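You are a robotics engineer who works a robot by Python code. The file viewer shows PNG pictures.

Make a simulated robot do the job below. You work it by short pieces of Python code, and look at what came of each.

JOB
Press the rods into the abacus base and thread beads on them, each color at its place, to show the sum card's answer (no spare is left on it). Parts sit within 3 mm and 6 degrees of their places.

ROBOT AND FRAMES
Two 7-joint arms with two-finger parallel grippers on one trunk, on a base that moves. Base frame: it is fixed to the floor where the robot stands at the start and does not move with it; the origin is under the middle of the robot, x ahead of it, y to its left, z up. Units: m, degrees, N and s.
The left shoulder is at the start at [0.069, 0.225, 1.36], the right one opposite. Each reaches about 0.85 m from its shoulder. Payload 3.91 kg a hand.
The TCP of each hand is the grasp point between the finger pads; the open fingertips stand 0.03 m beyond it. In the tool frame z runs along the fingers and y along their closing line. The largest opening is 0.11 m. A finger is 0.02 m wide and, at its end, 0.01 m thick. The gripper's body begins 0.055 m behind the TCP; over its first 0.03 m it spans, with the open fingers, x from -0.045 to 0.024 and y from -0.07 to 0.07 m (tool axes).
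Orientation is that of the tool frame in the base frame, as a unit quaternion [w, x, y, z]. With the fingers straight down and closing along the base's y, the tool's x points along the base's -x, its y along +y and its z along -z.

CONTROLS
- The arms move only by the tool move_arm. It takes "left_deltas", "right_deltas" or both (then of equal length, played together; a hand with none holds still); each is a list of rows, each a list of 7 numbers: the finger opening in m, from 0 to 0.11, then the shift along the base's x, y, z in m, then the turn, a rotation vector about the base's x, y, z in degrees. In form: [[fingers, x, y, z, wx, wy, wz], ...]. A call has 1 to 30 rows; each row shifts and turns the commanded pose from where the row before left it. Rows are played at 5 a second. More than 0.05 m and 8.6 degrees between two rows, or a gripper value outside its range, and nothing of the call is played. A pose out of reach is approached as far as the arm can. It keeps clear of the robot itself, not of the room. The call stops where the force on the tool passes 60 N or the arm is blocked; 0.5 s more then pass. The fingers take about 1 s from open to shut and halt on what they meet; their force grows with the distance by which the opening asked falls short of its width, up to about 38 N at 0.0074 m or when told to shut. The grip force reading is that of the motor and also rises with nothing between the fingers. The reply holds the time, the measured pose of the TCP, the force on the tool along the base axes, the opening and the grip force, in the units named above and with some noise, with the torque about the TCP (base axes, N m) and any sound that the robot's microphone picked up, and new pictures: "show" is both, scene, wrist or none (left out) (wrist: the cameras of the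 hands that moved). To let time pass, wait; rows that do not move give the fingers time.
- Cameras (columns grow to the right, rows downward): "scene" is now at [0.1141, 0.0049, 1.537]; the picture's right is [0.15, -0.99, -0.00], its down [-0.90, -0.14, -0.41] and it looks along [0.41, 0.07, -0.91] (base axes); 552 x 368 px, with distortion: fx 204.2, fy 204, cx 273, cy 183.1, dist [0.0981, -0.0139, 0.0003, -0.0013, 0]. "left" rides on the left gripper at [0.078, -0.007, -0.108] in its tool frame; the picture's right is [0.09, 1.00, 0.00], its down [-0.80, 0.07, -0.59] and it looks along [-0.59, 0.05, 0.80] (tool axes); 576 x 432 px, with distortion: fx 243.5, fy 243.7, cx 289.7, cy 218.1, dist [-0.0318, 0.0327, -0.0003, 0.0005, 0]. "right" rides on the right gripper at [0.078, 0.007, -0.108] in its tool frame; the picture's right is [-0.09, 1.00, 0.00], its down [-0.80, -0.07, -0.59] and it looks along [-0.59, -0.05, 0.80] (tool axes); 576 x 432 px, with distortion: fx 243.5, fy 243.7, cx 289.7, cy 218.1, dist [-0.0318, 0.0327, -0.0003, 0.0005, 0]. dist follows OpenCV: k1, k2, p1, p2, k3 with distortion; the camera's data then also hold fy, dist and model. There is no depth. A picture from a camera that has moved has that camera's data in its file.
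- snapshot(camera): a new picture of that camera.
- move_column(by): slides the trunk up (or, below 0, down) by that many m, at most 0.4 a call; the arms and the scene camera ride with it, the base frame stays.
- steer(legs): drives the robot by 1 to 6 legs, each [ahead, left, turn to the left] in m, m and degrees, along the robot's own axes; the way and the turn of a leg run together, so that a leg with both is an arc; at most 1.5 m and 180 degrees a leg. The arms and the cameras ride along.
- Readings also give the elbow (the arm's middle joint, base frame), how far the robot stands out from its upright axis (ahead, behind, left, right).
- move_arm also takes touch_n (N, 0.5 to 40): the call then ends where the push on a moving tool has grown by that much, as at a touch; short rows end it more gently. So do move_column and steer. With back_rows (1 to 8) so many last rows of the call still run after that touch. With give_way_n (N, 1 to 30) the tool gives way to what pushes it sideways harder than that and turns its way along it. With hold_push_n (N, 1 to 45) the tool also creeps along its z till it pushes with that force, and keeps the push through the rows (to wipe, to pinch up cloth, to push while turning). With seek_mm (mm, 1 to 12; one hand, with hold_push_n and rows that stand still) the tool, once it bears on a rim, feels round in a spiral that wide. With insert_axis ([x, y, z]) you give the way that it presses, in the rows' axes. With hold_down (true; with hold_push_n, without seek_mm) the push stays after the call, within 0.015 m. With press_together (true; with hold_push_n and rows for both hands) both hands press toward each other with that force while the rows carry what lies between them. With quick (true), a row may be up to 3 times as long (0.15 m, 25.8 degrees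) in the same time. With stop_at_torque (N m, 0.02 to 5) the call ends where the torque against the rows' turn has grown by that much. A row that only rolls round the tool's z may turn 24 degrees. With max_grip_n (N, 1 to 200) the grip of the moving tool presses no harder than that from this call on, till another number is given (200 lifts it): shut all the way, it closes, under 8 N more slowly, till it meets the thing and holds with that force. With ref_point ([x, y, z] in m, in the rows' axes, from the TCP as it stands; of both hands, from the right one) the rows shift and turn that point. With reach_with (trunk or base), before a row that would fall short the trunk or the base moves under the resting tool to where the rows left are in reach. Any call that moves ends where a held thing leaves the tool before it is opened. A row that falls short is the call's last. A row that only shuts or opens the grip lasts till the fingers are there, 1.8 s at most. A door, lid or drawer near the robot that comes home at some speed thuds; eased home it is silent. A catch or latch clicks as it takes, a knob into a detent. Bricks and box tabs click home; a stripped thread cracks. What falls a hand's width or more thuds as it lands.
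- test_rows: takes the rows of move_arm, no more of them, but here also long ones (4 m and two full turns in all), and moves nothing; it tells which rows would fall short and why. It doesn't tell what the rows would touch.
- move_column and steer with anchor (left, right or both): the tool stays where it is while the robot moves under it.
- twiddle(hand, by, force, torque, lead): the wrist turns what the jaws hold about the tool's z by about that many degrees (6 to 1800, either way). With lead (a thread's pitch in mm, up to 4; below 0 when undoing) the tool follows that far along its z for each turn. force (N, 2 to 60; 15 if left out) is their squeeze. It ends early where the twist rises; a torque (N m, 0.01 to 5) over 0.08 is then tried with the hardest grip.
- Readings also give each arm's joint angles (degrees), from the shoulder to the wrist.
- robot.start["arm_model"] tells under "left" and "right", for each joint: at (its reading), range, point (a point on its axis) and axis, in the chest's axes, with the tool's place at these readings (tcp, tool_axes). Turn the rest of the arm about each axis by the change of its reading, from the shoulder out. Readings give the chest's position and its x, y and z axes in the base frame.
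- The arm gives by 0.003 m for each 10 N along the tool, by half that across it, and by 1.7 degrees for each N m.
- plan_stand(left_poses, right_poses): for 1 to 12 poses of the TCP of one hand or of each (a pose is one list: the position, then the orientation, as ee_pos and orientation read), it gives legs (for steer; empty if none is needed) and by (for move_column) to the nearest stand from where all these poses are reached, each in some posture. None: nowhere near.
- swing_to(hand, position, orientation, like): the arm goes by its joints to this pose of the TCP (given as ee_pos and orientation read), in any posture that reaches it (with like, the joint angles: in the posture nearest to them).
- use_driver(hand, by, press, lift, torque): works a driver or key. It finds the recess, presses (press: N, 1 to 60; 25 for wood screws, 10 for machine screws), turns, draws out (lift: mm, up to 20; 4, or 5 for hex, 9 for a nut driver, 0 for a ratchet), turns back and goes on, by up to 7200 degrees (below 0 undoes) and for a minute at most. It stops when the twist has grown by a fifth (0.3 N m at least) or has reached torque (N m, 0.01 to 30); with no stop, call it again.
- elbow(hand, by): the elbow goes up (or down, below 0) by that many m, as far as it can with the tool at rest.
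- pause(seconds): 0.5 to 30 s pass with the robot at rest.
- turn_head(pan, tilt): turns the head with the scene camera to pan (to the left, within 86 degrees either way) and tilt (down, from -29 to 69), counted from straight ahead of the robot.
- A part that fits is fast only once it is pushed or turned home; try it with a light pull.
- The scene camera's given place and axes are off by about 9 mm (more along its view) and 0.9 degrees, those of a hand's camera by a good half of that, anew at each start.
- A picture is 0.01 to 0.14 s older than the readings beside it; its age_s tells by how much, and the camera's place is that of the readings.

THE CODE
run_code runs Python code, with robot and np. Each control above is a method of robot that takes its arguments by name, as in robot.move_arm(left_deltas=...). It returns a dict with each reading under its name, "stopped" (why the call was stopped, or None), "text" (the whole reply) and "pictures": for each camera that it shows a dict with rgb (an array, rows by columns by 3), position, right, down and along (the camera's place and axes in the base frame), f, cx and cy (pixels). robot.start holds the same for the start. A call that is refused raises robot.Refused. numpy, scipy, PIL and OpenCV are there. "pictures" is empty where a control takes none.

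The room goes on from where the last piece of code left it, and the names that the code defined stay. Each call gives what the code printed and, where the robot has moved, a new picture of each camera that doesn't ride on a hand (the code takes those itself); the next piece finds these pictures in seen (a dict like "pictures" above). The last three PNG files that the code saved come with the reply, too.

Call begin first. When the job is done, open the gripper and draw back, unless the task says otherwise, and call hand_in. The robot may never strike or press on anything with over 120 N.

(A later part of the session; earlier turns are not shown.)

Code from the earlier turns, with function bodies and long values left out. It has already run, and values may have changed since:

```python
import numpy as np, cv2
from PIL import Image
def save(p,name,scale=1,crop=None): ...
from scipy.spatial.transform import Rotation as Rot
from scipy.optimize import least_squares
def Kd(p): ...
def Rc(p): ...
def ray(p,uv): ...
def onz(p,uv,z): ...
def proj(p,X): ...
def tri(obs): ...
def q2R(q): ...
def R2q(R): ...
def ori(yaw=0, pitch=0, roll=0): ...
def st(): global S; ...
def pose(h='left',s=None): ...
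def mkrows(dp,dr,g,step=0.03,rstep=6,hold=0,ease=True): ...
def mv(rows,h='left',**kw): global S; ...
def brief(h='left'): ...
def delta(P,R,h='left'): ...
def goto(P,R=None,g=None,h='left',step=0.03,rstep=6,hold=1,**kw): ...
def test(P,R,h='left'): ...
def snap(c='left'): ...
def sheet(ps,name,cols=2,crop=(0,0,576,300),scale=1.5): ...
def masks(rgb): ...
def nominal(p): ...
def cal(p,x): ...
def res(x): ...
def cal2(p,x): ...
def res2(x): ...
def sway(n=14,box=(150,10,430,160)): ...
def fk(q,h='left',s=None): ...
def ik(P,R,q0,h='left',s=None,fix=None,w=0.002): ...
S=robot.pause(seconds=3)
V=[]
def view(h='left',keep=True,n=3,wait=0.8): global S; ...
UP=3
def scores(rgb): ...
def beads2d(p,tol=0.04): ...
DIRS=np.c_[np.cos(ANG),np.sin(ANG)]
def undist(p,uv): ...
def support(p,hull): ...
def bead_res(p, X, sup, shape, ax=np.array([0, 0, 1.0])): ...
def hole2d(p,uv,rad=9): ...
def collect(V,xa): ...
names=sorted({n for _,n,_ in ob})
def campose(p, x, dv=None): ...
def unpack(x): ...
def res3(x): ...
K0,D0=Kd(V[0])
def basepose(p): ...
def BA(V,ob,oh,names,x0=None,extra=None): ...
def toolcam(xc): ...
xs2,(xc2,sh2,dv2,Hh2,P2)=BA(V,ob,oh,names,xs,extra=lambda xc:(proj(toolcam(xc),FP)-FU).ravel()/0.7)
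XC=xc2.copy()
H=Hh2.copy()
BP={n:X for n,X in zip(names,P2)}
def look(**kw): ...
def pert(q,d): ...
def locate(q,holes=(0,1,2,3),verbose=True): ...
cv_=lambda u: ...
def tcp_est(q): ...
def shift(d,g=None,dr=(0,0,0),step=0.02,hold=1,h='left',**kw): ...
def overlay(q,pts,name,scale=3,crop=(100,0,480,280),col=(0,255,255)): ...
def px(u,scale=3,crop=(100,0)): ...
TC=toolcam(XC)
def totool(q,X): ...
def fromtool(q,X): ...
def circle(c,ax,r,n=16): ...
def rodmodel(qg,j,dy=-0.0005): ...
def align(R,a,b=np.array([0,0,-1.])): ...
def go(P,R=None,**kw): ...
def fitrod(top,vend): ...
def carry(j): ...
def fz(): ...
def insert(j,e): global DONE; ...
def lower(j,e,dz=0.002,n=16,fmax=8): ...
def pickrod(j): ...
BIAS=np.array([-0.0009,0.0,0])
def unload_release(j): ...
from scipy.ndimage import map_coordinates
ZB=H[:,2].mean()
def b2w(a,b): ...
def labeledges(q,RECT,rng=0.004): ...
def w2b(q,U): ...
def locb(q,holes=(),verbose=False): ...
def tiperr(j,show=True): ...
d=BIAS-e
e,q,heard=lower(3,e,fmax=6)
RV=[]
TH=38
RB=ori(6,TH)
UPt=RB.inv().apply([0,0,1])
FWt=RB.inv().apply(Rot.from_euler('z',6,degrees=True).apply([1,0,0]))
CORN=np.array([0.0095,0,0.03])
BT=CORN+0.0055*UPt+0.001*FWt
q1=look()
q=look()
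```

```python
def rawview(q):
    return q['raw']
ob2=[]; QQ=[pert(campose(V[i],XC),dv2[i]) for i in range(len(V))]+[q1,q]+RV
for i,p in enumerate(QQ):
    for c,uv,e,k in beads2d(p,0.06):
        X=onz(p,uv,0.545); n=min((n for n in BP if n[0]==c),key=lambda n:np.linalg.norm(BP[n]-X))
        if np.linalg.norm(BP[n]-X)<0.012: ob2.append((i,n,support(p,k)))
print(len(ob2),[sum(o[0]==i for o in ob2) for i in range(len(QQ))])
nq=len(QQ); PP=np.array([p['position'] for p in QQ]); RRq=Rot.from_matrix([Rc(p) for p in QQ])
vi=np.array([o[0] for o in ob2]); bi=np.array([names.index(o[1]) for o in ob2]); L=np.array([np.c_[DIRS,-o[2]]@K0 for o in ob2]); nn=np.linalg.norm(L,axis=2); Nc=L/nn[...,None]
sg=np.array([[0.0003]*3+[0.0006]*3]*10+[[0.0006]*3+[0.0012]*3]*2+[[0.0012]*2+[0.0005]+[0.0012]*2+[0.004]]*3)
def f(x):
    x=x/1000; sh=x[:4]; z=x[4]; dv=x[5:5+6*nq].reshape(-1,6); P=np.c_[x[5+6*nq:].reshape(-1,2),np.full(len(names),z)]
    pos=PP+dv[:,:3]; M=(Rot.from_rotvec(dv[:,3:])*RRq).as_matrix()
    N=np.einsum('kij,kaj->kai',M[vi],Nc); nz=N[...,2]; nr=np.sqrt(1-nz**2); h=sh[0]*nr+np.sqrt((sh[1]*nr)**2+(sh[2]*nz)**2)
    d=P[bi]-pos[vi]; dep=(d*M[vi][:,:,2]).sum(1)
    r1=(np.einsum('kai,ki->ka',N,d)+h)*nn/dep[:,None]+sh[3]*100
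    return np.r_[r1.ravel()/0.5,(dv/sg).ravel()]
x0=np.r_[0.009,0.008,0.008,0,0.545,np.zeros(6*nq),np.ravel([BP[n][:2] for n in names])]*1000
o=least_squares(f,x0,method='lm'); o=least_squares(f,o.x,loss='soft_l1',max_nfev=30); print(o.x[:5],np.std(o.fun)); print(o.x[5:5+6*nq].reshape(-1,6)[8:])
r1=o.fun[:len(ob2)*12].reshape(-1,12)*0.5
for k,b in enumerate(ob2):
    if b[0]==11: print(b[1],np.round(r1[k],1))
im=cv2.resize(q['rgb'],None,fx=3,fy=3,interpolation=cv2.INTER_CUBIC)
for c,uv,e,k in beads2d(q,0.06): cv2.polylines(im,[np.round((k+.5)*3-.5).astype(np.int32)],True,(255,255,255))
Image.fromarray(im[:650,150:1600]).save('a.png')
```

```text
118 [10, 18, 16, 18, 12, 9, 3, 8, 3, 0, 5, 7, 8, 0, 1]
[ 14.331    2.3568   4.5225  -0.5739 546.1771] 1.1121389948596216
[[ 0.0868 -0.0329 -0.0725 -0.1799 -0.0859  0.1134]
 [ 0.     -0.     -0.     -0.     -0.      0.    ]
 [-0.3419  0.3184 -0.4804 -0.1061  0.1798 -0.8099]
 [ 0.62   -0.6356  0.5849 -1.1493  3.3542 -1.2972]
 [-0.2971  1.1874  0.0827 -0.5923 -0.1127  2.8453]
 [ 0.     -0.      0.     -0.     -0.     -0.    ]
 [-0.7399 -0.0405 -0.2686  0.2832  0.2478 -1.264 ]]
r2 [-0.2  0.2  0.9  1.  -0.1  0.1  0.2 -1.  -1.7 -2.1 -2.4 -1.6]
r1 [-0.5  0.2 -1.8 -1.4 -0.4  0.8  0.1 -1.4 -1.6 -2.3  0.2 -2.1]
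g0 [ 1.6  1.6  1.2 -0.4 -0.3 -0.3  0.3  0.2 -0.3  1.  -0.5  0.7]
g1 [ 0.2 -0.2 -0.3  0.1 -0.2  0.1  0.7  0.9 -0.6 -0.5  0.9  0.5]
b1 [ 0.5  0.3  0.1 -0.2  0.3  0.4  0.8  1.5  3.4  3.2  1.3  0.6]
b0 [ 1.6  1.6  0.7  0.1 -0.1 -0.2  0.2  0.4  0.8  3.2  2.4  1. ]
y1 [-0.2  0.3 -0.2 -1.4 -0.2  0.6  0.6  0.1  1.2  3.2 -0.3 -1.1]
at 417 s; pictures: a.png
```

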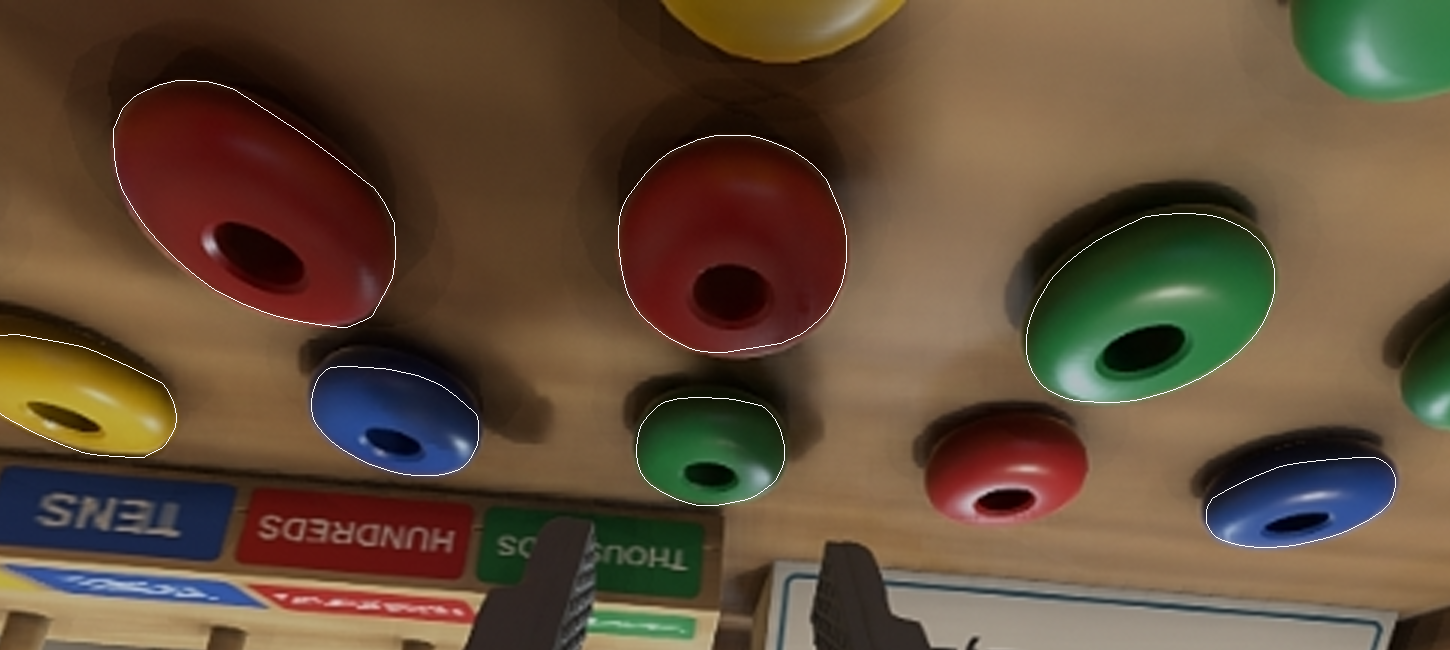

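```python
p50=lambda u:px(u,3,(50,0))
for n,a,b in [('g0',(736,275),(709,474)),('r0',(1003,300),(1006,499)),('b0',(451,236),(392,442)),('g1',(1128,92),(1144,349)),('b1',(1273,325),(1297,522))]:
    X,r_=tri([(q1,p50(a)),(q,p50(b))]); print(n,X,X-BP[n],r_)
def tang(p,n,uv,z=None):
    o_,v=ray(p,p50(uv)); c=BP[n]; t=np.linalg.norm(c[:2]-o_[:2])/np.linalg.norm(v[:2]); return (o_+v*t)[2],np.degrees(np.arcsin(-v[2]))
for p,n,a,b in [(q,'g0',(710,386),(710,505)),(q,'r2',(735,134),(735,358)),(q,'r0',(1006,413),(1006,524)),(q1,'g0',(738,181),(738,317))]:
    (z0,e0),(z1,e1)=tang(p,n,a),tang(p,n,b); el=np.radians((e0+e1)/2); print(n,'zc',(z0*np.cos(np.radians(e0))+z1*np.cos(np.radians(e1)))/(np.cos(np.radians(e0))+np.cos(np.radians(e1))),'half',(z1-z0)*np.cos(el)/2,'elev',np.degrees(el))
e=fromtool(q,BT)-BP['g0']; print(e)
shift([-e[0],-e[1],-0.015],step=0.008,touch_n=3); st(); brief()
shift([0,0,-0.02],step=0.001,touch_n=2); st(); brief(); print(S['left_mean force'])
q=look(); print('corner',fromtool(q,CORN),fromtool(q,BT)-BP['g0']); overlay(q,[BP['g0']],'a.png',5,(180,100,400,280))
```

```text
g0 [0.5892 0.0392 0.5489] [0.0037 0.0006 0.0026] [array([0.6, 0.1]), array([-0.7, -0.1])]
r0 [0.5785 0.1038 0.551 ] [0.001  0.0014 0.005 ] [array([ 1.1, -0.2]), array([-1.2,  0.1])]
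b0 [ 0.5939 -0.0288  0.549 ] [ 0.0037 -0.0015  0.0027] [array([0.5, 0.2]), array([-0.6, -0.2])]
g1 [0.5295 0.0982 0.5507] [0.0006 0.0014 0.0043] [array([ 1.2, -0.5]), array([-1.3,  0.4])]
b1 [0.5704 0.1706 0.5508] [0.0008 0.002  0.0045] [array([ 0.8, -0.3]), array([-0.8,  0.2])]
g0 zc 0.54441223373323 half 0.012509491728738229 elev 31.34599245616248
r2 zc 0.5438820376704804 half 0.014764131639888411 elev 44.423447868583416
r0 zc 0.5446049009327156 half 0.011936557820911449 elev 28.93633148129508
g0 zc 0.5455768965993941 half 0.014375264527583078 elev 44.6805066760391
[-0.0007  0.0016  0.0244]
left t 419.1 p [0.5743 0.0365 0.5806] z [ 0.6148  0.0704 -0.7855] F [-0.3, 0.5, 0.3] T [0.0, -0.01, -0.05] w 0.048 gf 0.0 q [2.5, -3.3, 3.8, 66.5, 3.7, -31.2, -2.5]
STOP: stopped in row 14 (left hand): the force on the tool changed by as much as was asked; the commanded pose now lies on the row's line, as far along as the tool got
left t 422.9 p [0.575  0.0381 0.5703] z [ 0.6152  0.0699 -0.7853] F [0.1, -0.3, 0.4] T [0.01, 0.0, 0.01] w 0.048 gf 0.1 q [3.7, -3.2, 3.7, 63.4, 3.7, -29.3, -2.2]
[0.03, -0.14, -0.18]
corner [0.5861 0.0384 0.5411] [ 0.0016 -0.0001  0.0003]
at 424 s; pictures: scene, a.png
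```

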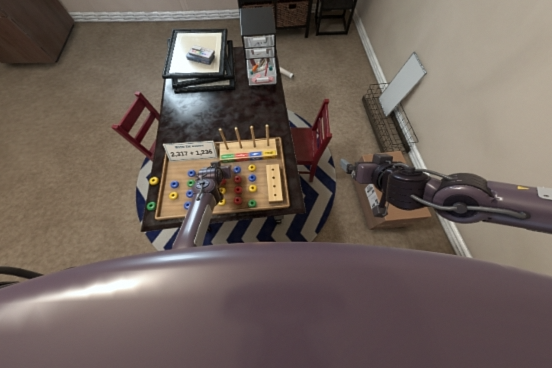

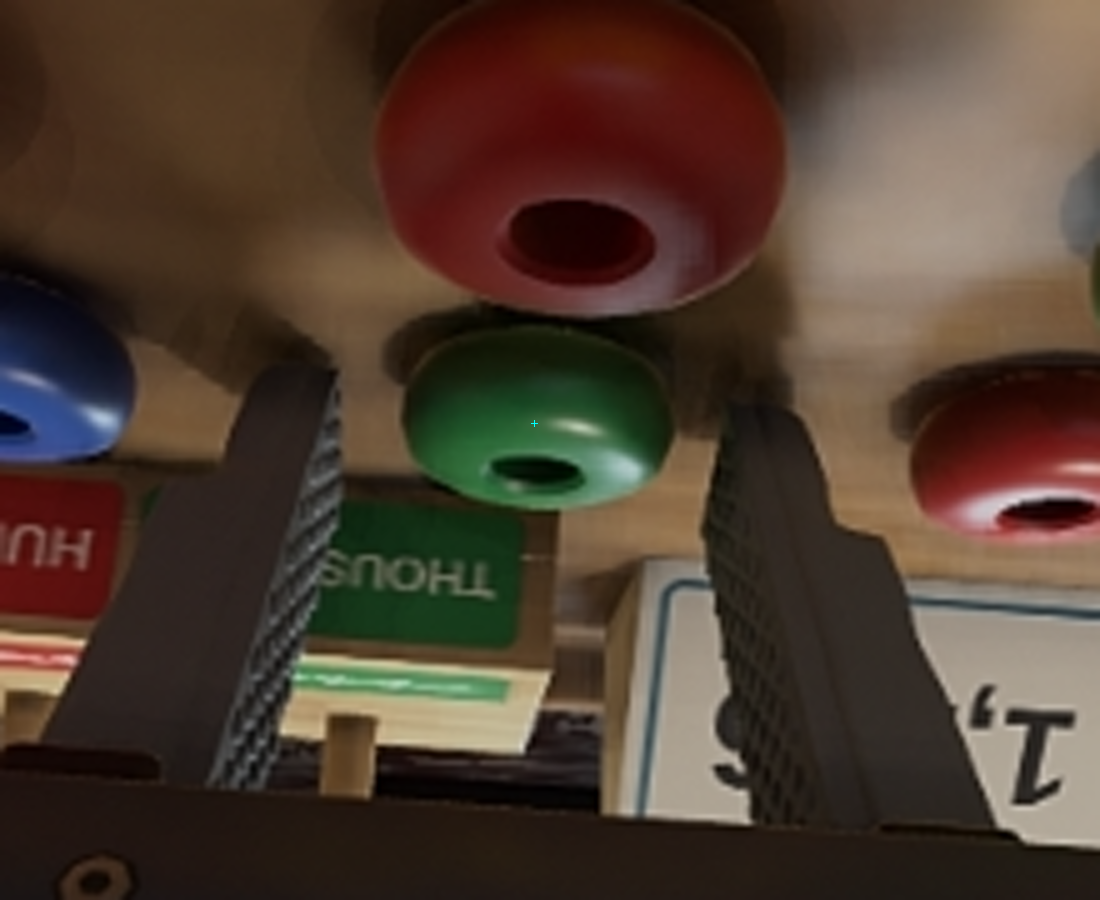

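```python
for i in range(8):
    shift([0,0,-0.0007]); q=look(); print('corner',fromtool(q,CORN),S['left_mean force'],S['left_torque'])
    if fz()[2]>2.5: break
overlay(q,[BP['g0']],'a.png',5,(180,100,400,280))
```

```text
corner [0.5852 0.0366 0.5403] [0.2, 0.3, 1.43] [-0.01, -0.06, 0.01]
corner [0.586  0.0357 0.5399] [-0.89, 0.15, 2.9] [-0.08, -0.03, -0.01]
at 426 s; pictures: scene, a.png
```

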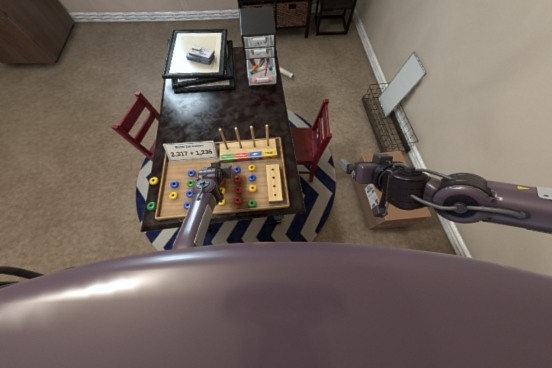

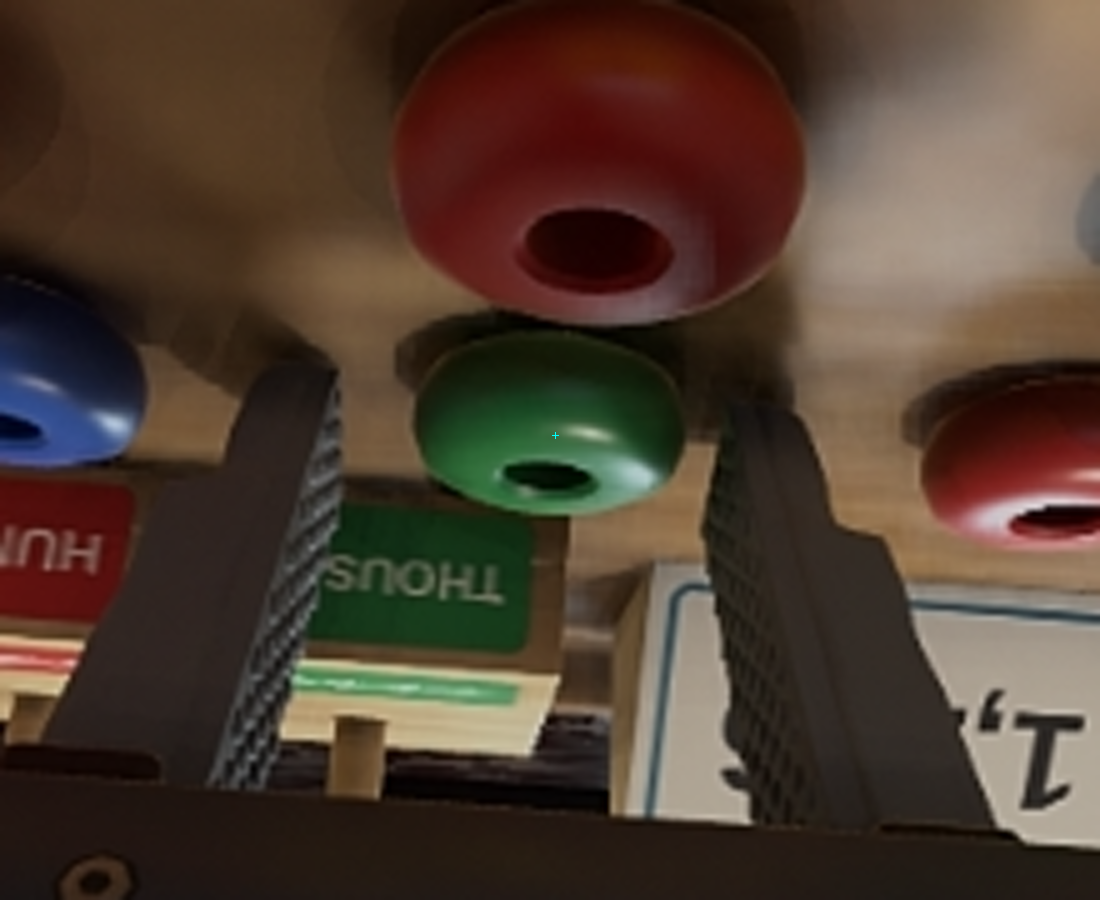

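```python
SH2=np.array([0.0105,0.0063,0.0075]); ZC=0.5445
def findbead(q,c,X,tol=0.08):
    uv=proj(q,X)[0]; m=scores(q['rgb'])[c].astype(np.uint8)
    d=(X-q['position'])@q['along']; r=0.0205/d*243.5*UP
    # keep only what lies near the expected outline
    th=np.linspace(0,2*np.pi,24); pts=np.concatenate([X+np.c_[rr*np.cos(th),rr*np.sin(th),th*0+zz] for rr,zz in((0.021,0),(0.015,0.011),(0.015,-0.011))])
    roi=np.zeros_like(m); cv2.fillConvexPoly(roi,cv2.convexHull(np.round((proj(q,pts)+.5)*UP-.5).astype(np.int32)),1)
    m=cv2.morphologyEx(m*roi,cv2.MORPH_OPEN,np.ones((5,5),np.uint8))
    cs,_=cv2.findContours(m,cv2.RETR_EXTERNAL,cv2.CHAIN_APPROX_NONE)
    if not cs: return None
    k=max(cs,key=cv2.contourArea)
    if cv2.contourArea(k)<1500: return None
    return (cv2.convexHull(k)[:,0]+.5)/UP-.5
def measbead(q,n,sz=0.0005):
    X0=np.r_[BP[n][:2],ZC]; k=findbead(q,n[0],X0); s=support(q,k)
    f=lambda x:np.r_[bead_res(q,x/1000,s,SH2)[:7]/0.4,(x[2]/1000-ZC)/sz,(x[:2]/1000-X0[:2])/0.002]
    o=least_squares(f,X0*1000,loss='soft_l1'); return o.x/1000,o.fun[:7]*0.4
for n in ('g0','r0','b0','y1','b1'): X,r_=measbead(q1,n); print(n,(X-BP[n])*1000,np.round(r_,1))
shift([0,0.002,0.0016]); q=look(); X,r_=measbead(q,'g0'); print((X-BP['g0'])*1000,r_,'tool',totool(q,X),fz(),fromtool(q,CORN))
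```

```text
g0 [ 1.874  -0.1137 -1.7158] [-0.  -0.1 -0.   0.4 -0.2 -0.4  0.2]
r0 [ 1.2262  0.6182 -1.2214] [-0.  -0.4  0.1  2.1 -0.4 -0.5  0.2]
b0 [ 1.8601 -0.8662 -1.8889] [ 0.5 -0.1 -0.2  0.6 -0.  -0.3  0.7]
y1 [ 1.7209 -1.0955 -1.2339] [ 0.2 -0.  -0.8  0.1  0.3 -0.1 -0.1]
b1 [ 1.542   1.5132 -1.7571] [ 0.2 -0.3  0.1  0.2 -0.2 -0.1  0.6]
[11.2161  2.1185 -1.4383] [-1.8309  0.4295  3.6333 -0.3182 -2.0416 -0.0928  0.792 ] tool [-0.0009 -0.0002  0.0337] [ 0.07  0.11 -0.08] [0.5863 0.0397 0.5414]
at 428 s; pictures: scene
```

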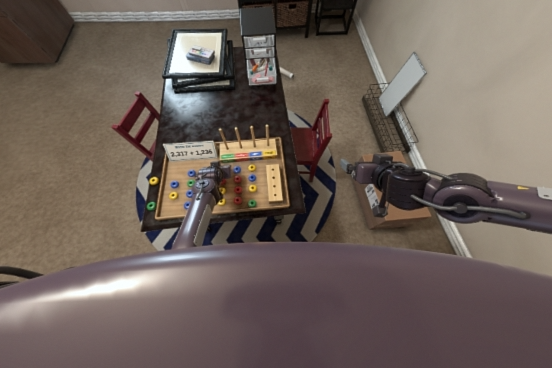

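```python
qpre=q; save(q,'a.png',6,(210,140,360,240))
mv([[0.04,0,0,0,0,0,0]],max_grip_n=20); mv([[0.0,0,0,0,0,0,0]]*4); qg=look(); brief(); print(fz()); save(qg,'b.png',6,(210,140,360,240))
shift([0,0,0.03],step=0.01); shift([-0.02,0,0.07]); q=look(); brief(); save(q,'c.png',6,(210,140,360,240))
```

```text
left t 432.0 p [0.5759 0.0387 0.5705] z [ 0.6135  0.0678 -0.7868] F [0.2, 0.8, 2.7] T [0.01, -0.03, 0.03] w 0.0341 gf 17.9 q [3.7, -3.0, 3.9, 63.4, 3.2, -29.5, -2.2]
[0.34 0.35 2.93]
left t 435.8 p [0.5551 0.0376 0.6696] z [ 0.6139  0.0634 -0.7869] F [-0.7, 0.1, -0.1] T [0.0, 0.04, -0.01] w 0.0341 gf 17.2 q [-5.9, -4.0, 3.2, 90.2, 4.6, -46.6, -4.1]
at 436 s; pictures: scene, a.png, b.png, c.png
```

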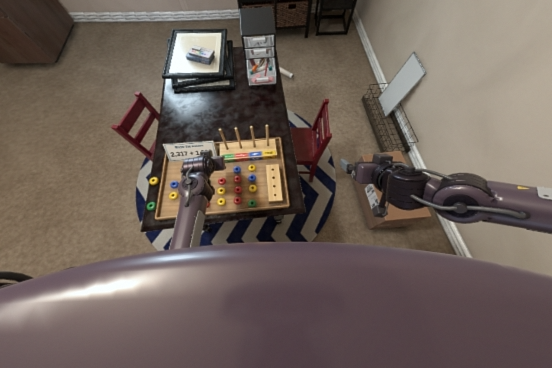

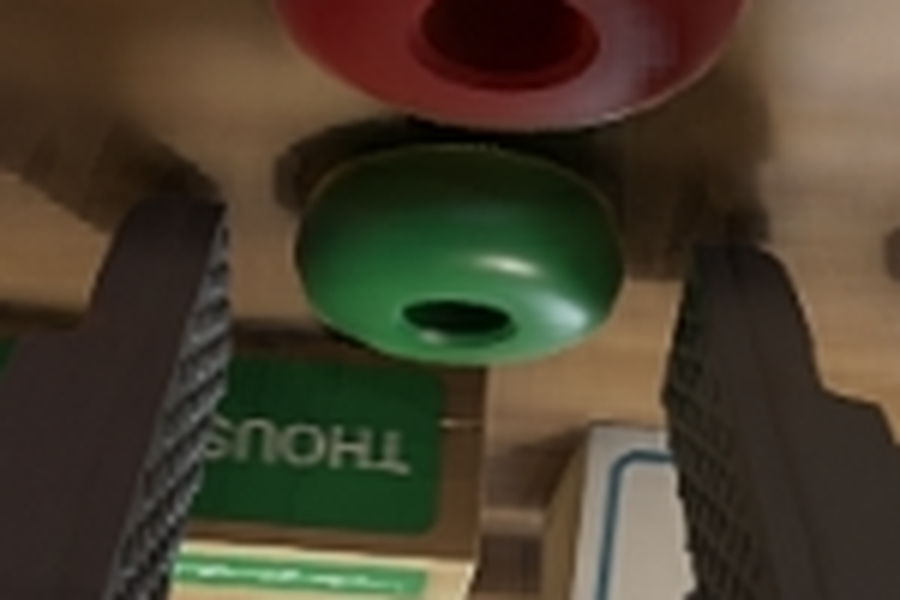

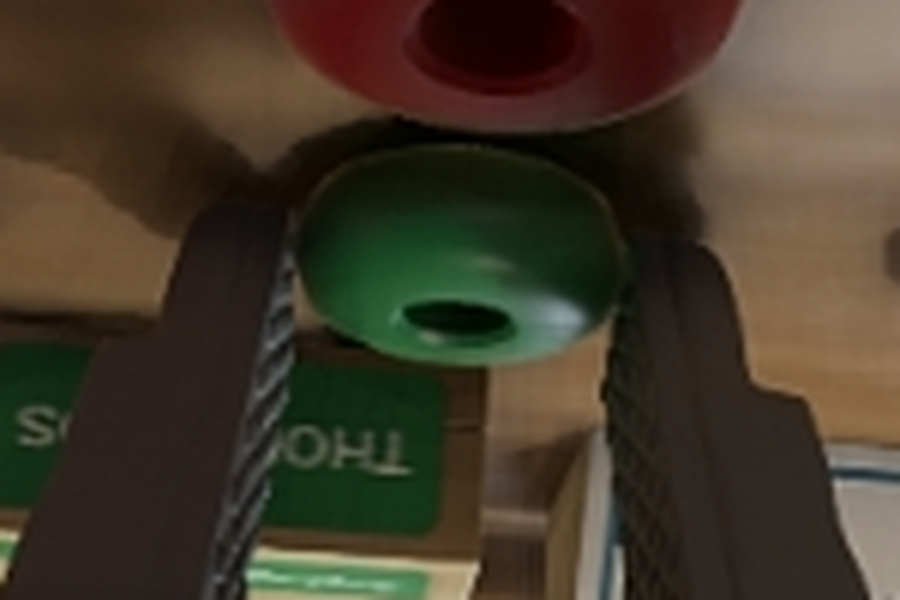

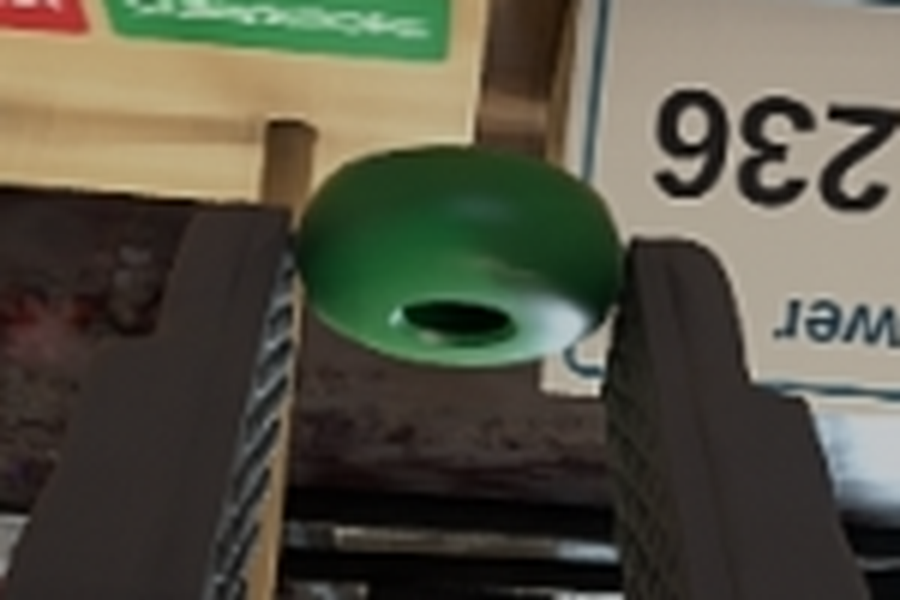

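```python
o_,v=ray(TC,(286.2,182.0)); b1_=o_+v*0.153/(v@TC['along']); b2_=totool(qg,[0.587,0.0388,ZC]); b3_=totool(qpre,[0.587,0.0388,ZC]); print(b1_,b2_,b3_)
t=np.mean([(b-o_)@v for b in (b1_,b2_,b3_)]); bt=o_+v*t; print(bt,(bt-CORN)@UPt,(bt-CORN)@FWt)
TOP=H+[0.0006,0,0.1305]
go([0.60,0.015,0.725]-RB.apply(bt),RB); qa=locb(look(),verbose=True); brief()
go(TOP[0]+[0,0,0.022]-RB.apply(bt),RB,step=0.02); q=look(); brief(); print(fromtool(q,bt)-TOP[0])
overlay(qa,np.r_[H,TOP],'a.png',3,(50,0,530,280)); overlay(q,np.r_[H,TOP],'b.png',3,(50,0,530,280))
```

```text
[0.0064 0.0001 0.029 ] [ 0.0071 -0.0001  0.0271] [ 0.0071 -0.001   0.0279]
[0.0069 0.     0.028 ] 0.003145987909510504 0.0007808183311395796
locb 72 0 [ 0.4623 -1.4323 -0.3357  0.5908  0.205  -3.7438] 0.42
left t 439.1 p [0.5877 0.014  0.7509] z [ 0.6103  0.0638 -0.7896] F [0.5, -0.3, 0.0] T [0.02, 0.0, 0.03] w 0.0341 gf 17.3 q [-0.1, -3.5, -3.4, 97.0, 14.1, -59.1, -7.3]
left t 442.8 p [0.6764 0.0169 0.7474] z [ 0.6115  0.071  -0.788 ] F [-0.1, 0.2, 0.3] T [0.05, 0.03, -0.02] w 0.0341 gf 17.7 q [16.9, -4.1, -1.3, 76.4, 12.1, -55.5, -5.6]
[ 0.0009 -0.0009  0.0228]
at 443 s; pictures: scene, a.png, b.png
```

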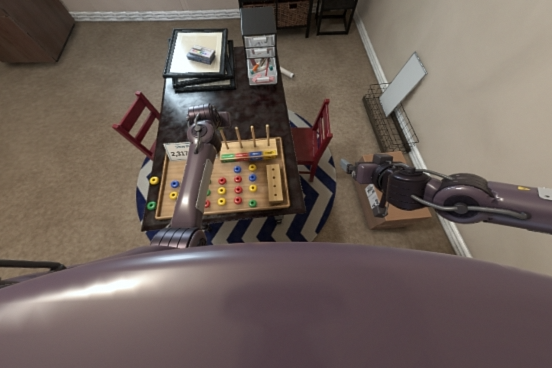

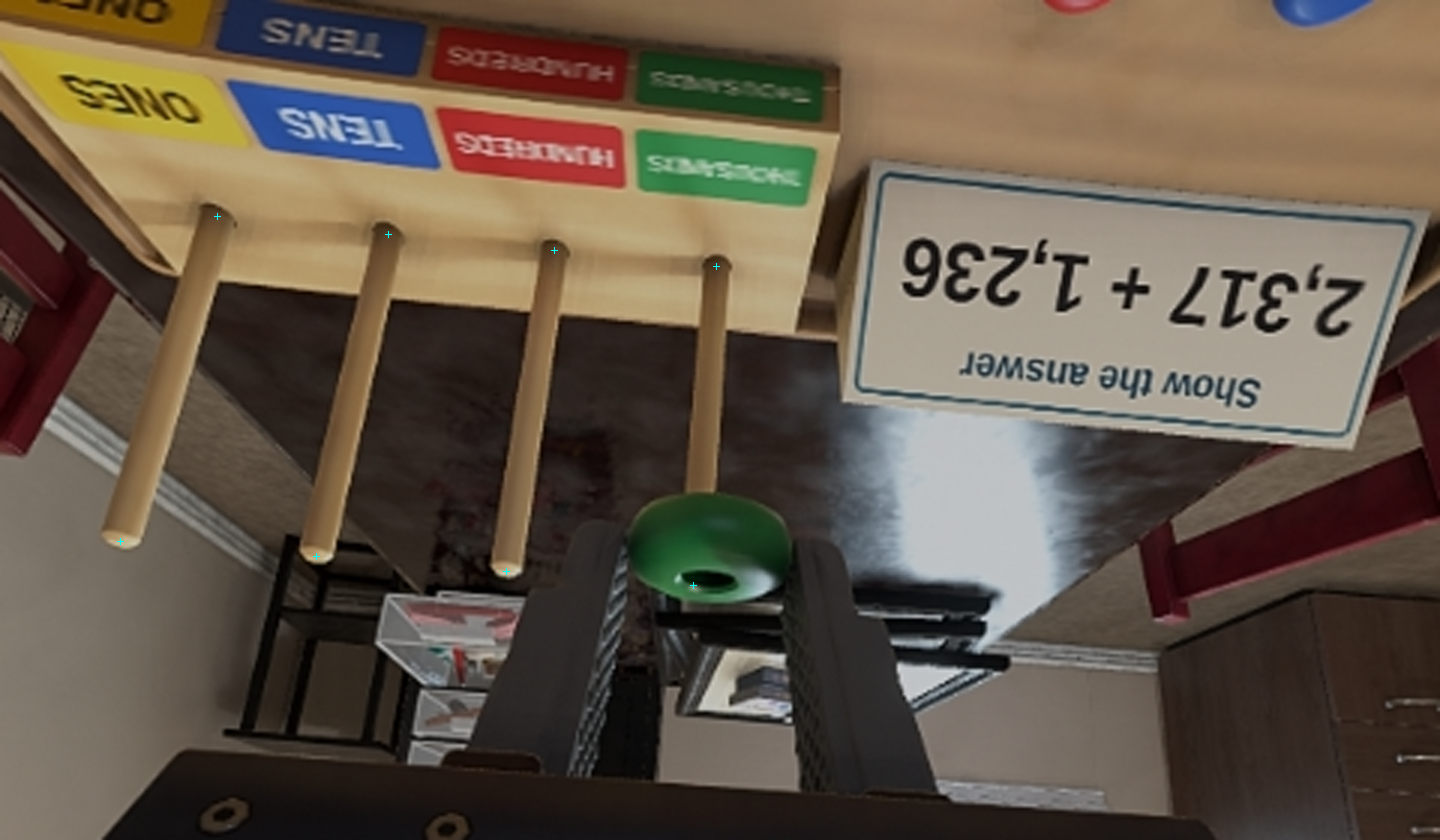

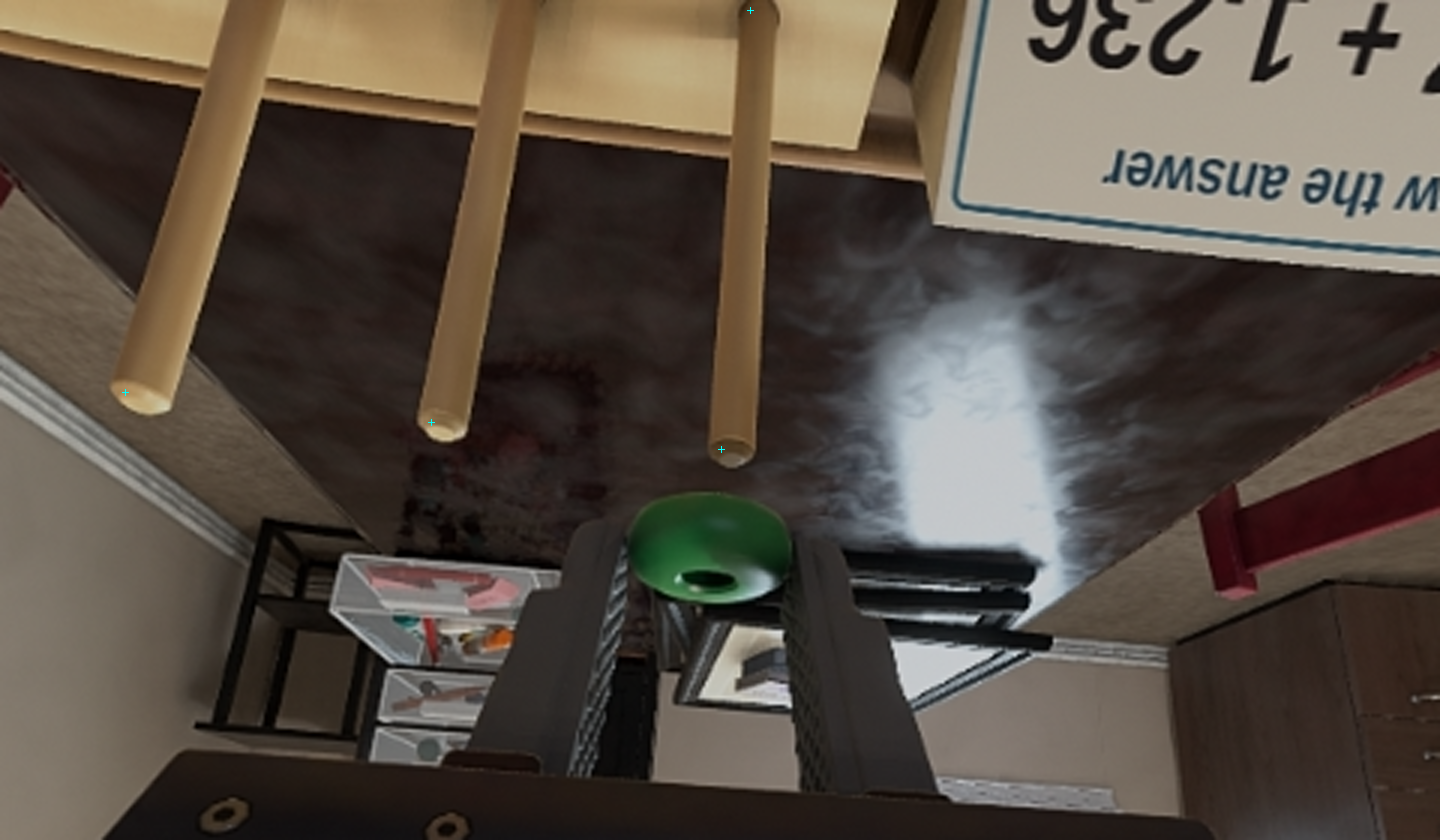

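```python
STACK=[0,0,0,0]; BTH=0.015
def rodobs(q,rng=0.011):
    im=q['rgb'].astype(np.float32); sc=(im[...,0]-im[...,2])/(im.sum(2)+120); R_=im[...,0]; ss=np.arange(-rng-0.004,rng+0.004,0.0001); out=[]; ends=[]
    for j in range(4):
        mids=[]
        for h in np.arange(0.05,0.1251,0.005):
            C=H[j]+[0.0006*h/0.13,0,h]; d=C-q['position']; n=np.cross([0,0,1],d); n/=np.linalg.norm(n)
            U=proj(q,C+np.outer(ss,n))
            if U[:,0].min()<1 or U[:,0].max()>574 or U[:,1].min()<1 or U[:,1].max()>245: continue
            v=map_coordinates(sc,U[:,::-1].T,order=1); m=v>0.085
            ch=np.diff(np.r_[0,m,0].astype(int)); a=np.where(ch==1)[0]; b=np.where(ch==-1)[0]
            for i0,i1 in zip(a,b):
                if i0<18 or i1>len(ss)-18 or not 80<i1-i0<112: continue
                if max(v[i0-17:i0-10].mean(),v[i1+10:i1+17].mean())>0.065: continue
                w=map_coordinates(R_,U[:,::-1].T,order=1); e=[]
                for i,sg in((i0,1),(i1,-1)):
                    k=i+sg*np.arange(-17,15); y=w[k] if w[k][-5:].mean()-w[k][:5].mean()>30 else v[k]
                    lo,hi=y[:5].mean(),y[-5:].mean(); e.append(k[0]+sg*np.clip((hi-y)/(hi-lo),-0.2,1.2).sum()-sg*0.5)
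                s=np.interp(np.mean(e),np.arange(len(ss)),ss); out.append((j,h,proj(q,C+s*n)[0],(e[1]-e[0])*0.1)); mids.append((h,s,n))
        if len(mids)>=4 and mids[-1][0]>0.112:
            s=np.median([m_[1] for m_ in mids[-4:]]); hh=np.arange(0.118,0.143,0.0001); U=proj(q,H[j]+[0.0006,0,0]+s*mids[-1][2]+np.outer(hh,[0,0,1]))
            w=map_coordinates(R_,U[:,::-1].T,order=1); lo=np.median(w[-25:]); k=np.where(w>lo+25)[0]
            if lo<70 and w[-25:].std()<6 and len(k) and k[-1]<len(w)-25:
                k=k[-1]; hi=w[max(0,k-15):k].max(); k=np.where(w>(lo+hi)/2)[0][-1]; ends.append((j,U[k]))
    return out,ends
def rays(q,U):
    n=cv2.undistortPointsIter(np.array(U,float).reshape(-1,1,2),K0,D0,None,None,(3,50,1e-9)).reshape(-1,2); return np.c_[n,np.ones(len(n))]@Rc(q).T
RDX=np.zeros((4,2)); RDX[:,0]=0.0006; HTOP=0.1305
def rodres(r,out,ends):
    J=[o[0] for o in out]; hh=np.array([o[1] for o in out]); v=rays(r,[o[2] for o in out])[:,:2]; v/=np.linalg.norm(v,axis=1)[:,None]
    d=H[J,:2]+RDX[J]*(hh/0.13)[:,None]-r['position'][:2]; r1=d[:,0]*v[:,1]-d[:,1]*v[:,0]; r2=[]
    for j,u in ends:
        v=rays(r,u)[0]; sl=v[2]/np.linalg.norm(v[:2]); D=np.linalg.norm(H[j,:2]+RDX[j]-r['position'][:2])
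        r2.append(min(r['position'][2]+sl*(D+0.0027)-(ZB+HTOP),r['position'][2]+sl*(D+0.0047)-(ZB+HTOP-0.0022)))
    return r1,np.array(r2)
for p in [qa]+RV:
    out,ends=rodobs(p); r1,r2=rodres(p,out,ends); J=np.array([o[0] for o in out]); hh=np.array([o[1] for o in out])
    print([(j,int((J==j).sum()),round(r1[J==j].mean()*1000,2),round(r1[J==j].std()*1000,2),round(np.mean([o[3] for o in out if o[0]==j]),1)) for j in set(J)],[e[0] for e in ends],r2*1000)
```

```text
[(np.int64(3), 4, np.float64(-0.17), np.float64(0.08), np.float64(10.1))] [] []
[(np.int64(2), 12, np.float64(-0.18), np.float64(0.06), np.float64(9.4))] [] []
[(np.int64(0), 4, np.float64(0.27), np.float64(0.04), np.float64(10.3))] [] []
Traceback (most recent call last):
  File "code50", line 38, in <module>
    out,ends=rodobs(p); r1,r2=rodres(p,out,ends); J=np.array([o[0] for o in out]); hh=np.array([o[1] for o in out])
                              ~~~~~~^^^^^^^^^^^^
  File "code50", line 31, in rodres
    J=[o[0] for o in out]; hh=np.array([o[1] for o in out]); v=rays(r,[o[2] for o in out])[:,:2]; v/=np.linalg.norm(v,axis=1)[:,None]
                                                               ~~~~^^^^^^^^^^^^^^^^^^^^^^^
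  File "code50", line 28, in rays
    n=cv2.undistortPointsIter(np.array(U,float).reshape(-1,1,2),K0,D0,None,None,(3,50,1e-9)).reshape(-1,2); return np.c_[n,np.ones(len(n))]@Rc(q).T
      ~~~~~~~~~~~~~~~~~~~~~~~^^^^^^^^^^^^^^^^^^^^^^^^^^^^^^^^^^^^^^^^^^^^^^^^^^^^^^^^^^^^^^^
cv2.error: OpenCV(4.12.0) /io/opencv/modules/calib3d/src/undistort.dispatch.cpp:347: error: (-215:Assertion failed) CV_IS_MAT(_src) && CV_IS_MAT(_dst) && (_src->rows == 1 || _src->cols == 1) && (_dst->rows == 1 || _dst->cols == 1) && _src->cols + _src->rows - 1 == _dst->rows + _dst->cols - 1 && (CV_MAT_TYPE(_src->type) == CV_32FC2 || CV_MAT_TYPE(_src->type) == CV_64FC2) && (CV_MAT_TYPE(_dst->type) == CV_32FC2 || CV_MAT_TYPE(_dst->type) == CV_64FC2) in function 'cvUndistortPointsInternal'
at 443 s; pictures: none, as the robot has not moved
```

```python
for p in (qa,q):
  im=p['rgb'].astype(np.float32); sc=(im[...,0]-im[...,2])/(im.sum(2)+120); ss=np.arange(-0.012,0.0121,0.001)
  for j in (0,1,2):
    h=0.09; C=H[j]+[0,0,h]; d=C-p['position']; n=np.cross([0,0,1],d); n/=np.linalg.norm(n); U=proj(p,C+np.outer(ss,n))
    print(j,np.round(map_coordinates(sc,U[:,::-1].T,order=1)*100).astype(int)); print(j,np.round(map_coordinates(im[...,0],U[:,::-1].T,order=1)).astype(int))
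```

```text
0 [ 6  6  5  5  5  7  9 12 14 15 16 15 15 15 15 15 13 11 12  7  5  5  6  6  6]
0 [ 47  48  48  47  48  48  56  81 102 106 106 107 110 114 120 126 132 119  51  49  47  46  44  44  44]
1 [ 4  4  4  4  5  6 11 12 12 14 14 14 13 14 14 14 11 11 11  7  5  5  5  5  5]
1 [ 38  39  39  39  38  37  33  80 112 114 117 122 129 136 141 144 151 105  46  32  35  38  40  41  43]
2 [ 6  5  6  6  6  7 10 12 14 15 15 15 15 16 16 15 13 12 11  7  6  6  5  6  6]
2 [ 44  44  44  42  41  39  39  75 102 105 111 119 128 133 137 143 154 111  49  43  45  46  46  47  48]
0 [ 6  6  6  7  7  7  6  6  8 15 15 17 16 16 15 15 15 15 14 12  9  5  5  5  5]
0 [ 41  41  42  38  36  36  36  36  38  59 116 112 111 110 112 115 122 128 135 103  42  44  45  46  45]
1 [ 7  7  7  7  6  6  6  6  7 12 11 14 14 14 14 15 16 16 16 12 13  6  5  5  5]
1 [ 35  33  31  32  33  33  33  35  33  36 118 115 116 118 118 118 116 117 117 126  40  41  43  44  44]
2 [ 7  7  7  7  7  6  6  6  6  9 13 16 16 15 16 16 17 16 15 12 11  6  5  5  5]
2 [ 41  41  40  38  37  34  33  33  34  34 100 108 115 124 132 137 142 148 160 173  80  40  40  41  42]
at 443 s; pictures: none, as the robot has not moved
```

```python
def rodobs(q,rng=0.009):
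    im=q['rgb'].astype(np.float32); sc=(im[...,0]-im[...,2])/(im.sum(2)+120); R_=im[...,0]; ss=np.arange(-rng-0.005,rng+0.005,0.0001); out=[]; ends=[]
    for j in range(4):
        mids=[]
        for h in np.arange(0.05,0.1251,0.005):
            C=H[j]+[0.0006*h/0.13,0,h]; d=C-q['position']; n=np.cross([0,0,1],d); n/=np.linalg.norm(n)
            U=proj(q,C+np.outer(ss,n))
            if U[:,0].min()<1 or U[:,0].max()>574 or U[:,1].min()<1 or U[:,1].max()>245: continue
            v=map_coordinates(sc,U[:,::-1].T,order=1); w=map_coordinates(R_,U[:,::-1].T,order=1)
            lo=np.percentile(w,20); core=np.percentile(w[v>0.11],30) if (v>0.11).sum()>30 else 0
            if core-lo<30: continue
            m=w>(lo+core)/2
            ch=np.diff(np.r_[0,m,0].astype(int)); a=np.where(ch==1)[0]; b=np.where(ch==-1)[0]
            for i0,i1 in zip(a,b):
                if i0<22 or i1>len(ss)-22 or not 82<i1-i0<110 or np.median(v[i0:i1])<0.10: continue
                e=[]
                for i,sg in((i0,1),(i1,-1)):
                    k=i+sg*np.arange(-20,16); y=w[k]; lo_,hi=y[:6].mean(),y[-6:].mean()
                    if hi-lo_<30: break
                    t=(lo_+hi)/2; c=np.where((y[:-1]<t)&(y[1:]>=t))[0][-1]; e.append(k[c]+sg*(t-y[c])/(y[c+1]-y[c]))
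                if len(e)<2: continue
                s=np.interp(np.mean(e),np.arange(len(ss)),ss); out.append((j,h,proj(q,C+s*n)[0],(e[1]-e[0])*0.1)); mids.append((h,s,n))
        if len(mids)>=4 and mids[-1][0]>0.112:
            s=np.median([m_[1] for m_ in mids[-4:]]); hh=np.arange(0.118,0.141,0.0001); U=proj(q,H[j]+[0.0006,0,0]+s*mids[-1][2]+np.outer(hh,[0,0,1]))
            w=map_coordinates(R_,U[:,::-1].T,order=1); lo=np.median(w[-20:]); k=np.where(w>lo+25)[0]
            if lo<70 and w[-20:].std()<8 and len(k) and k[-1]<len(w)-20:
                k=k[-1]; hi=w[max(0,k-15):k+1].max(); k=np.where(w>(lo+hi)/2)[0][-1]; ends.append((j,U[k]))
    return out,ends
def rodreport(p):
    out,ends=rodobs(p)
    if not out: print('none'); return
    r1,r2=rodres(p,out,ends); J=np.array([o[0] for o in out])
    print(' | '.join('rod%d n%d %.2f sd%.2f w%.1f'%(j,(J==j).sum(),r1[J==j].mean()*1000,r1[J==j].std()*1000,np.mean([o[3] for o in out if o[0]==j])) for j in set(J)),[e[0] for e in ends],r2*1000)
for p in [qa]+RV+[q]: rodreport(p)
def locr(q,prior=np.zeros(6),verbose=False):
    r=pert(q,prior/1000)
    for it in range(2):
        out,ends=rodobs(r)
        if len(out)<5: print('few rod edges',len(out)); r['d']=prior; r['n']=0; return r
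        J=np.array([o[0] for o in out]); wt=np.array([1/np.sqrt((J==j).sum()) for j in J])
        def f(d):
            r1,r2=rodres(pert(q,d/1000),out,ends); return np.r_[r1/0.00015*wt,r2/0.0004,(d-prior)/np.r_[1.0,1.5,0.6,1.2,1.2,2]]
        o=least_squares(f,prior,loss='soft_l1'); r=pert(q,o.x/1000)
    r['d']=o.x; r['n']=len(set(J))
    if verbose: print('locr',o.x); rodreport(r)
    return r
qr=locr(q,qa['d'],True); print(fromtool(qr,bt)-TOP[0])
```

```text
rod0 n10 0.18 sd0.13 w10.5 | rod1 n16 0.03 sd0.09 w10.3 | rod2 n13 -0.08 sd0.05 w10.2 | rod3 n2 -0.14 sd0.03 w10.0 [2] [1.082]
rod1 n15 -0.06 sd0.11 w10.4 | rod2 n5 -0.13 sd0.04 w10.4 | rod3 n15 -0.39 sd0.11 w10.2 [1, 3] [1.2049 1.0093]
rod0 n8 0.23 sd0.07 w10.5 | rod1 n13 0.03 sd0.07 w10.2 | rod2 n13 -0.21 sd0.10 w10.4 | rod3 n4 -0.36 sd0.07 w10.2 [1, 2] [1.369  1.3256]
rod0 n8 -0.01 sd0.07 w10.3 | rod1 n6 0.02 sd0.06 w10.2 | rod2 n2 0.06 sd0.05 w10.2 [0, 1] [1.1776 1.0823]
rod0 n15 2.27 sd0.05 w10.2 | rod1 n15 2.49 sd0.07 w10.2 | rod2 n11 2.59 sd0.07 w10.2 [0, 1] [2.7151 2.3343]
locr [-0.5096 -1.8678 -1.8053  0.4388  0.6909 -4.0379]
rod0 n16 0.02 sd0.06 w10.3 | rod1 n16 -0.02 sd0.08 w10.2 | rod2 n11 0.01 sd0.06 w10.1 [1] [0.3202]
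[ 0.0004 -0.0033  0.0209]
at 443 s; pictures: none, as the robot has not moved
```

```python
RDX[:]=0
HTOP+=np.mean(np.concatenate([rodres(p,*rodobs(p))[1] for p in [qa]+RV])); print(HTOP)
for p in [qa]+RV: rodreport(p)
TOP=np.c_[H[:,:2],np.full(4,ZB+HTOP)]; PRI=qa['d']*[1,1,0,0,0,1]
def beaderr(j,show=True):
    q=locr(look(),PRI); e=fromtool(q,bt)-TOP[j]
    if show: print('bead-top mm',np.round(e*1000,1),'F',fz(),'n',q['n'],'d',np.round(q['d'],1),'w',S['left_grip_width'])
    return e,q
e,q=beaderr(0)
shift([-e[0],-e[1],-(e[2]-0.012)],step=0.005); e,q=beaderr(0)
if np.linalg.norm(e[:2])>0.0006: shift([-e[0],-e[1],0]); e,q=beaderr(0)
save(q,'a.png',6,(210,120,360,240))
for i in range(6):
    shift([0,0,-0.003],step=0.0015); e,q=beaderr(0)
    if fz()[2]>2: break
    if i==2: save(q,'b.png',6,(210,120,360,240))
save(q,'c.png',6,(210,120,360,240))
```

```text
0.13208259005491774
rod0 n10 0.14 sd0.13 w10.5 | rod1 n16 0.09 sd0.08 w10.3 | rod2 n13 0.07 sd0.04 w10.2 | rod3 n2 0.05 sd0.02 w10.0 [2] [-0.3158]
rod1 n15 -0.37 sd0.10 w10.4 | rod2 n5 -0.31 sd0.06 w10.4 | rod3 n15 -0.52 sd0.11 w10.2 [1, 3] [-0.1556 -0.1628]
rod0 n8 0.02 sd0.10 w10.5 | rod1 n13 -0.06 sd0.07 w10.2 | rod2 n13 -0.14 sd0.10 w10.4 | rod3 n4 -0.20 sd0.07 w10.2 [1, 2] [0.313  0.2596]
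rod0 n8 0.21 sd0.06 w10.3 | rod1 n6 0.38 sd0.04 w10.2 | rod2 n2 0.45 sd0.04 w10.2 [0, 1] [ 0.1974 -0.1358]
bead-top mm [ 0.7 -3.3 20.5] F [ 0.07 -0.25 -0.26] n 3 d [-0.9 -1.8 -0.6 -0.1  0.4 -4. ] w 0.0341
bead-top mm [ 0.1  0.1 12.7] F [ 0.22  0.05 -0.27] n 3 d [ 0.7 -1.1  0.3  0.1 -0.1 -4. ] w 0.0341
bead-top mm [-0.5  0.9  9.7] F [0.   0.17 0.17] n 3 d [-0.2 -1.2  0.1  0.   0.1 -4.4] w 0.0341
bead-top mm [0.7 1.2 7.1] F [-0.01  0.25 -0.28] n 3 d [-0.1 -1.6  0.   0.   0.1 -4.4] w 0.0341
bead-top mm [1.  1.2 2.9] F [ 0.03 -0.04  0.85] n 3 d [-1.4 -1.8 -0.  -0.2  0.2 -4.4] w 0.0341
bead-top mm [ 0.5  0.6 -0.2] F [ 1.08 -0.93  0.32] n 3 d [ 0.  -1.6 -0.3 -0.2  0.3 -4.3] w 0.0341
bead-top mm [ 0.4  0.6 -3.5] F [ 1.47 -0.83  0.76] n 3 d [-0.3 -1.1 -0.  -0.1  0.1 -4.1] w 0.0341
bead-top mm [ 0.9  0.8 -6.9] F [ 0.69 -2.01  0.3 ] n 3 d [-0.1 -2.1  0.  -0.2  0.1 -4.7] w 0.0341
at 456 s; pictures: scene, a.png, b.png, c.png
```

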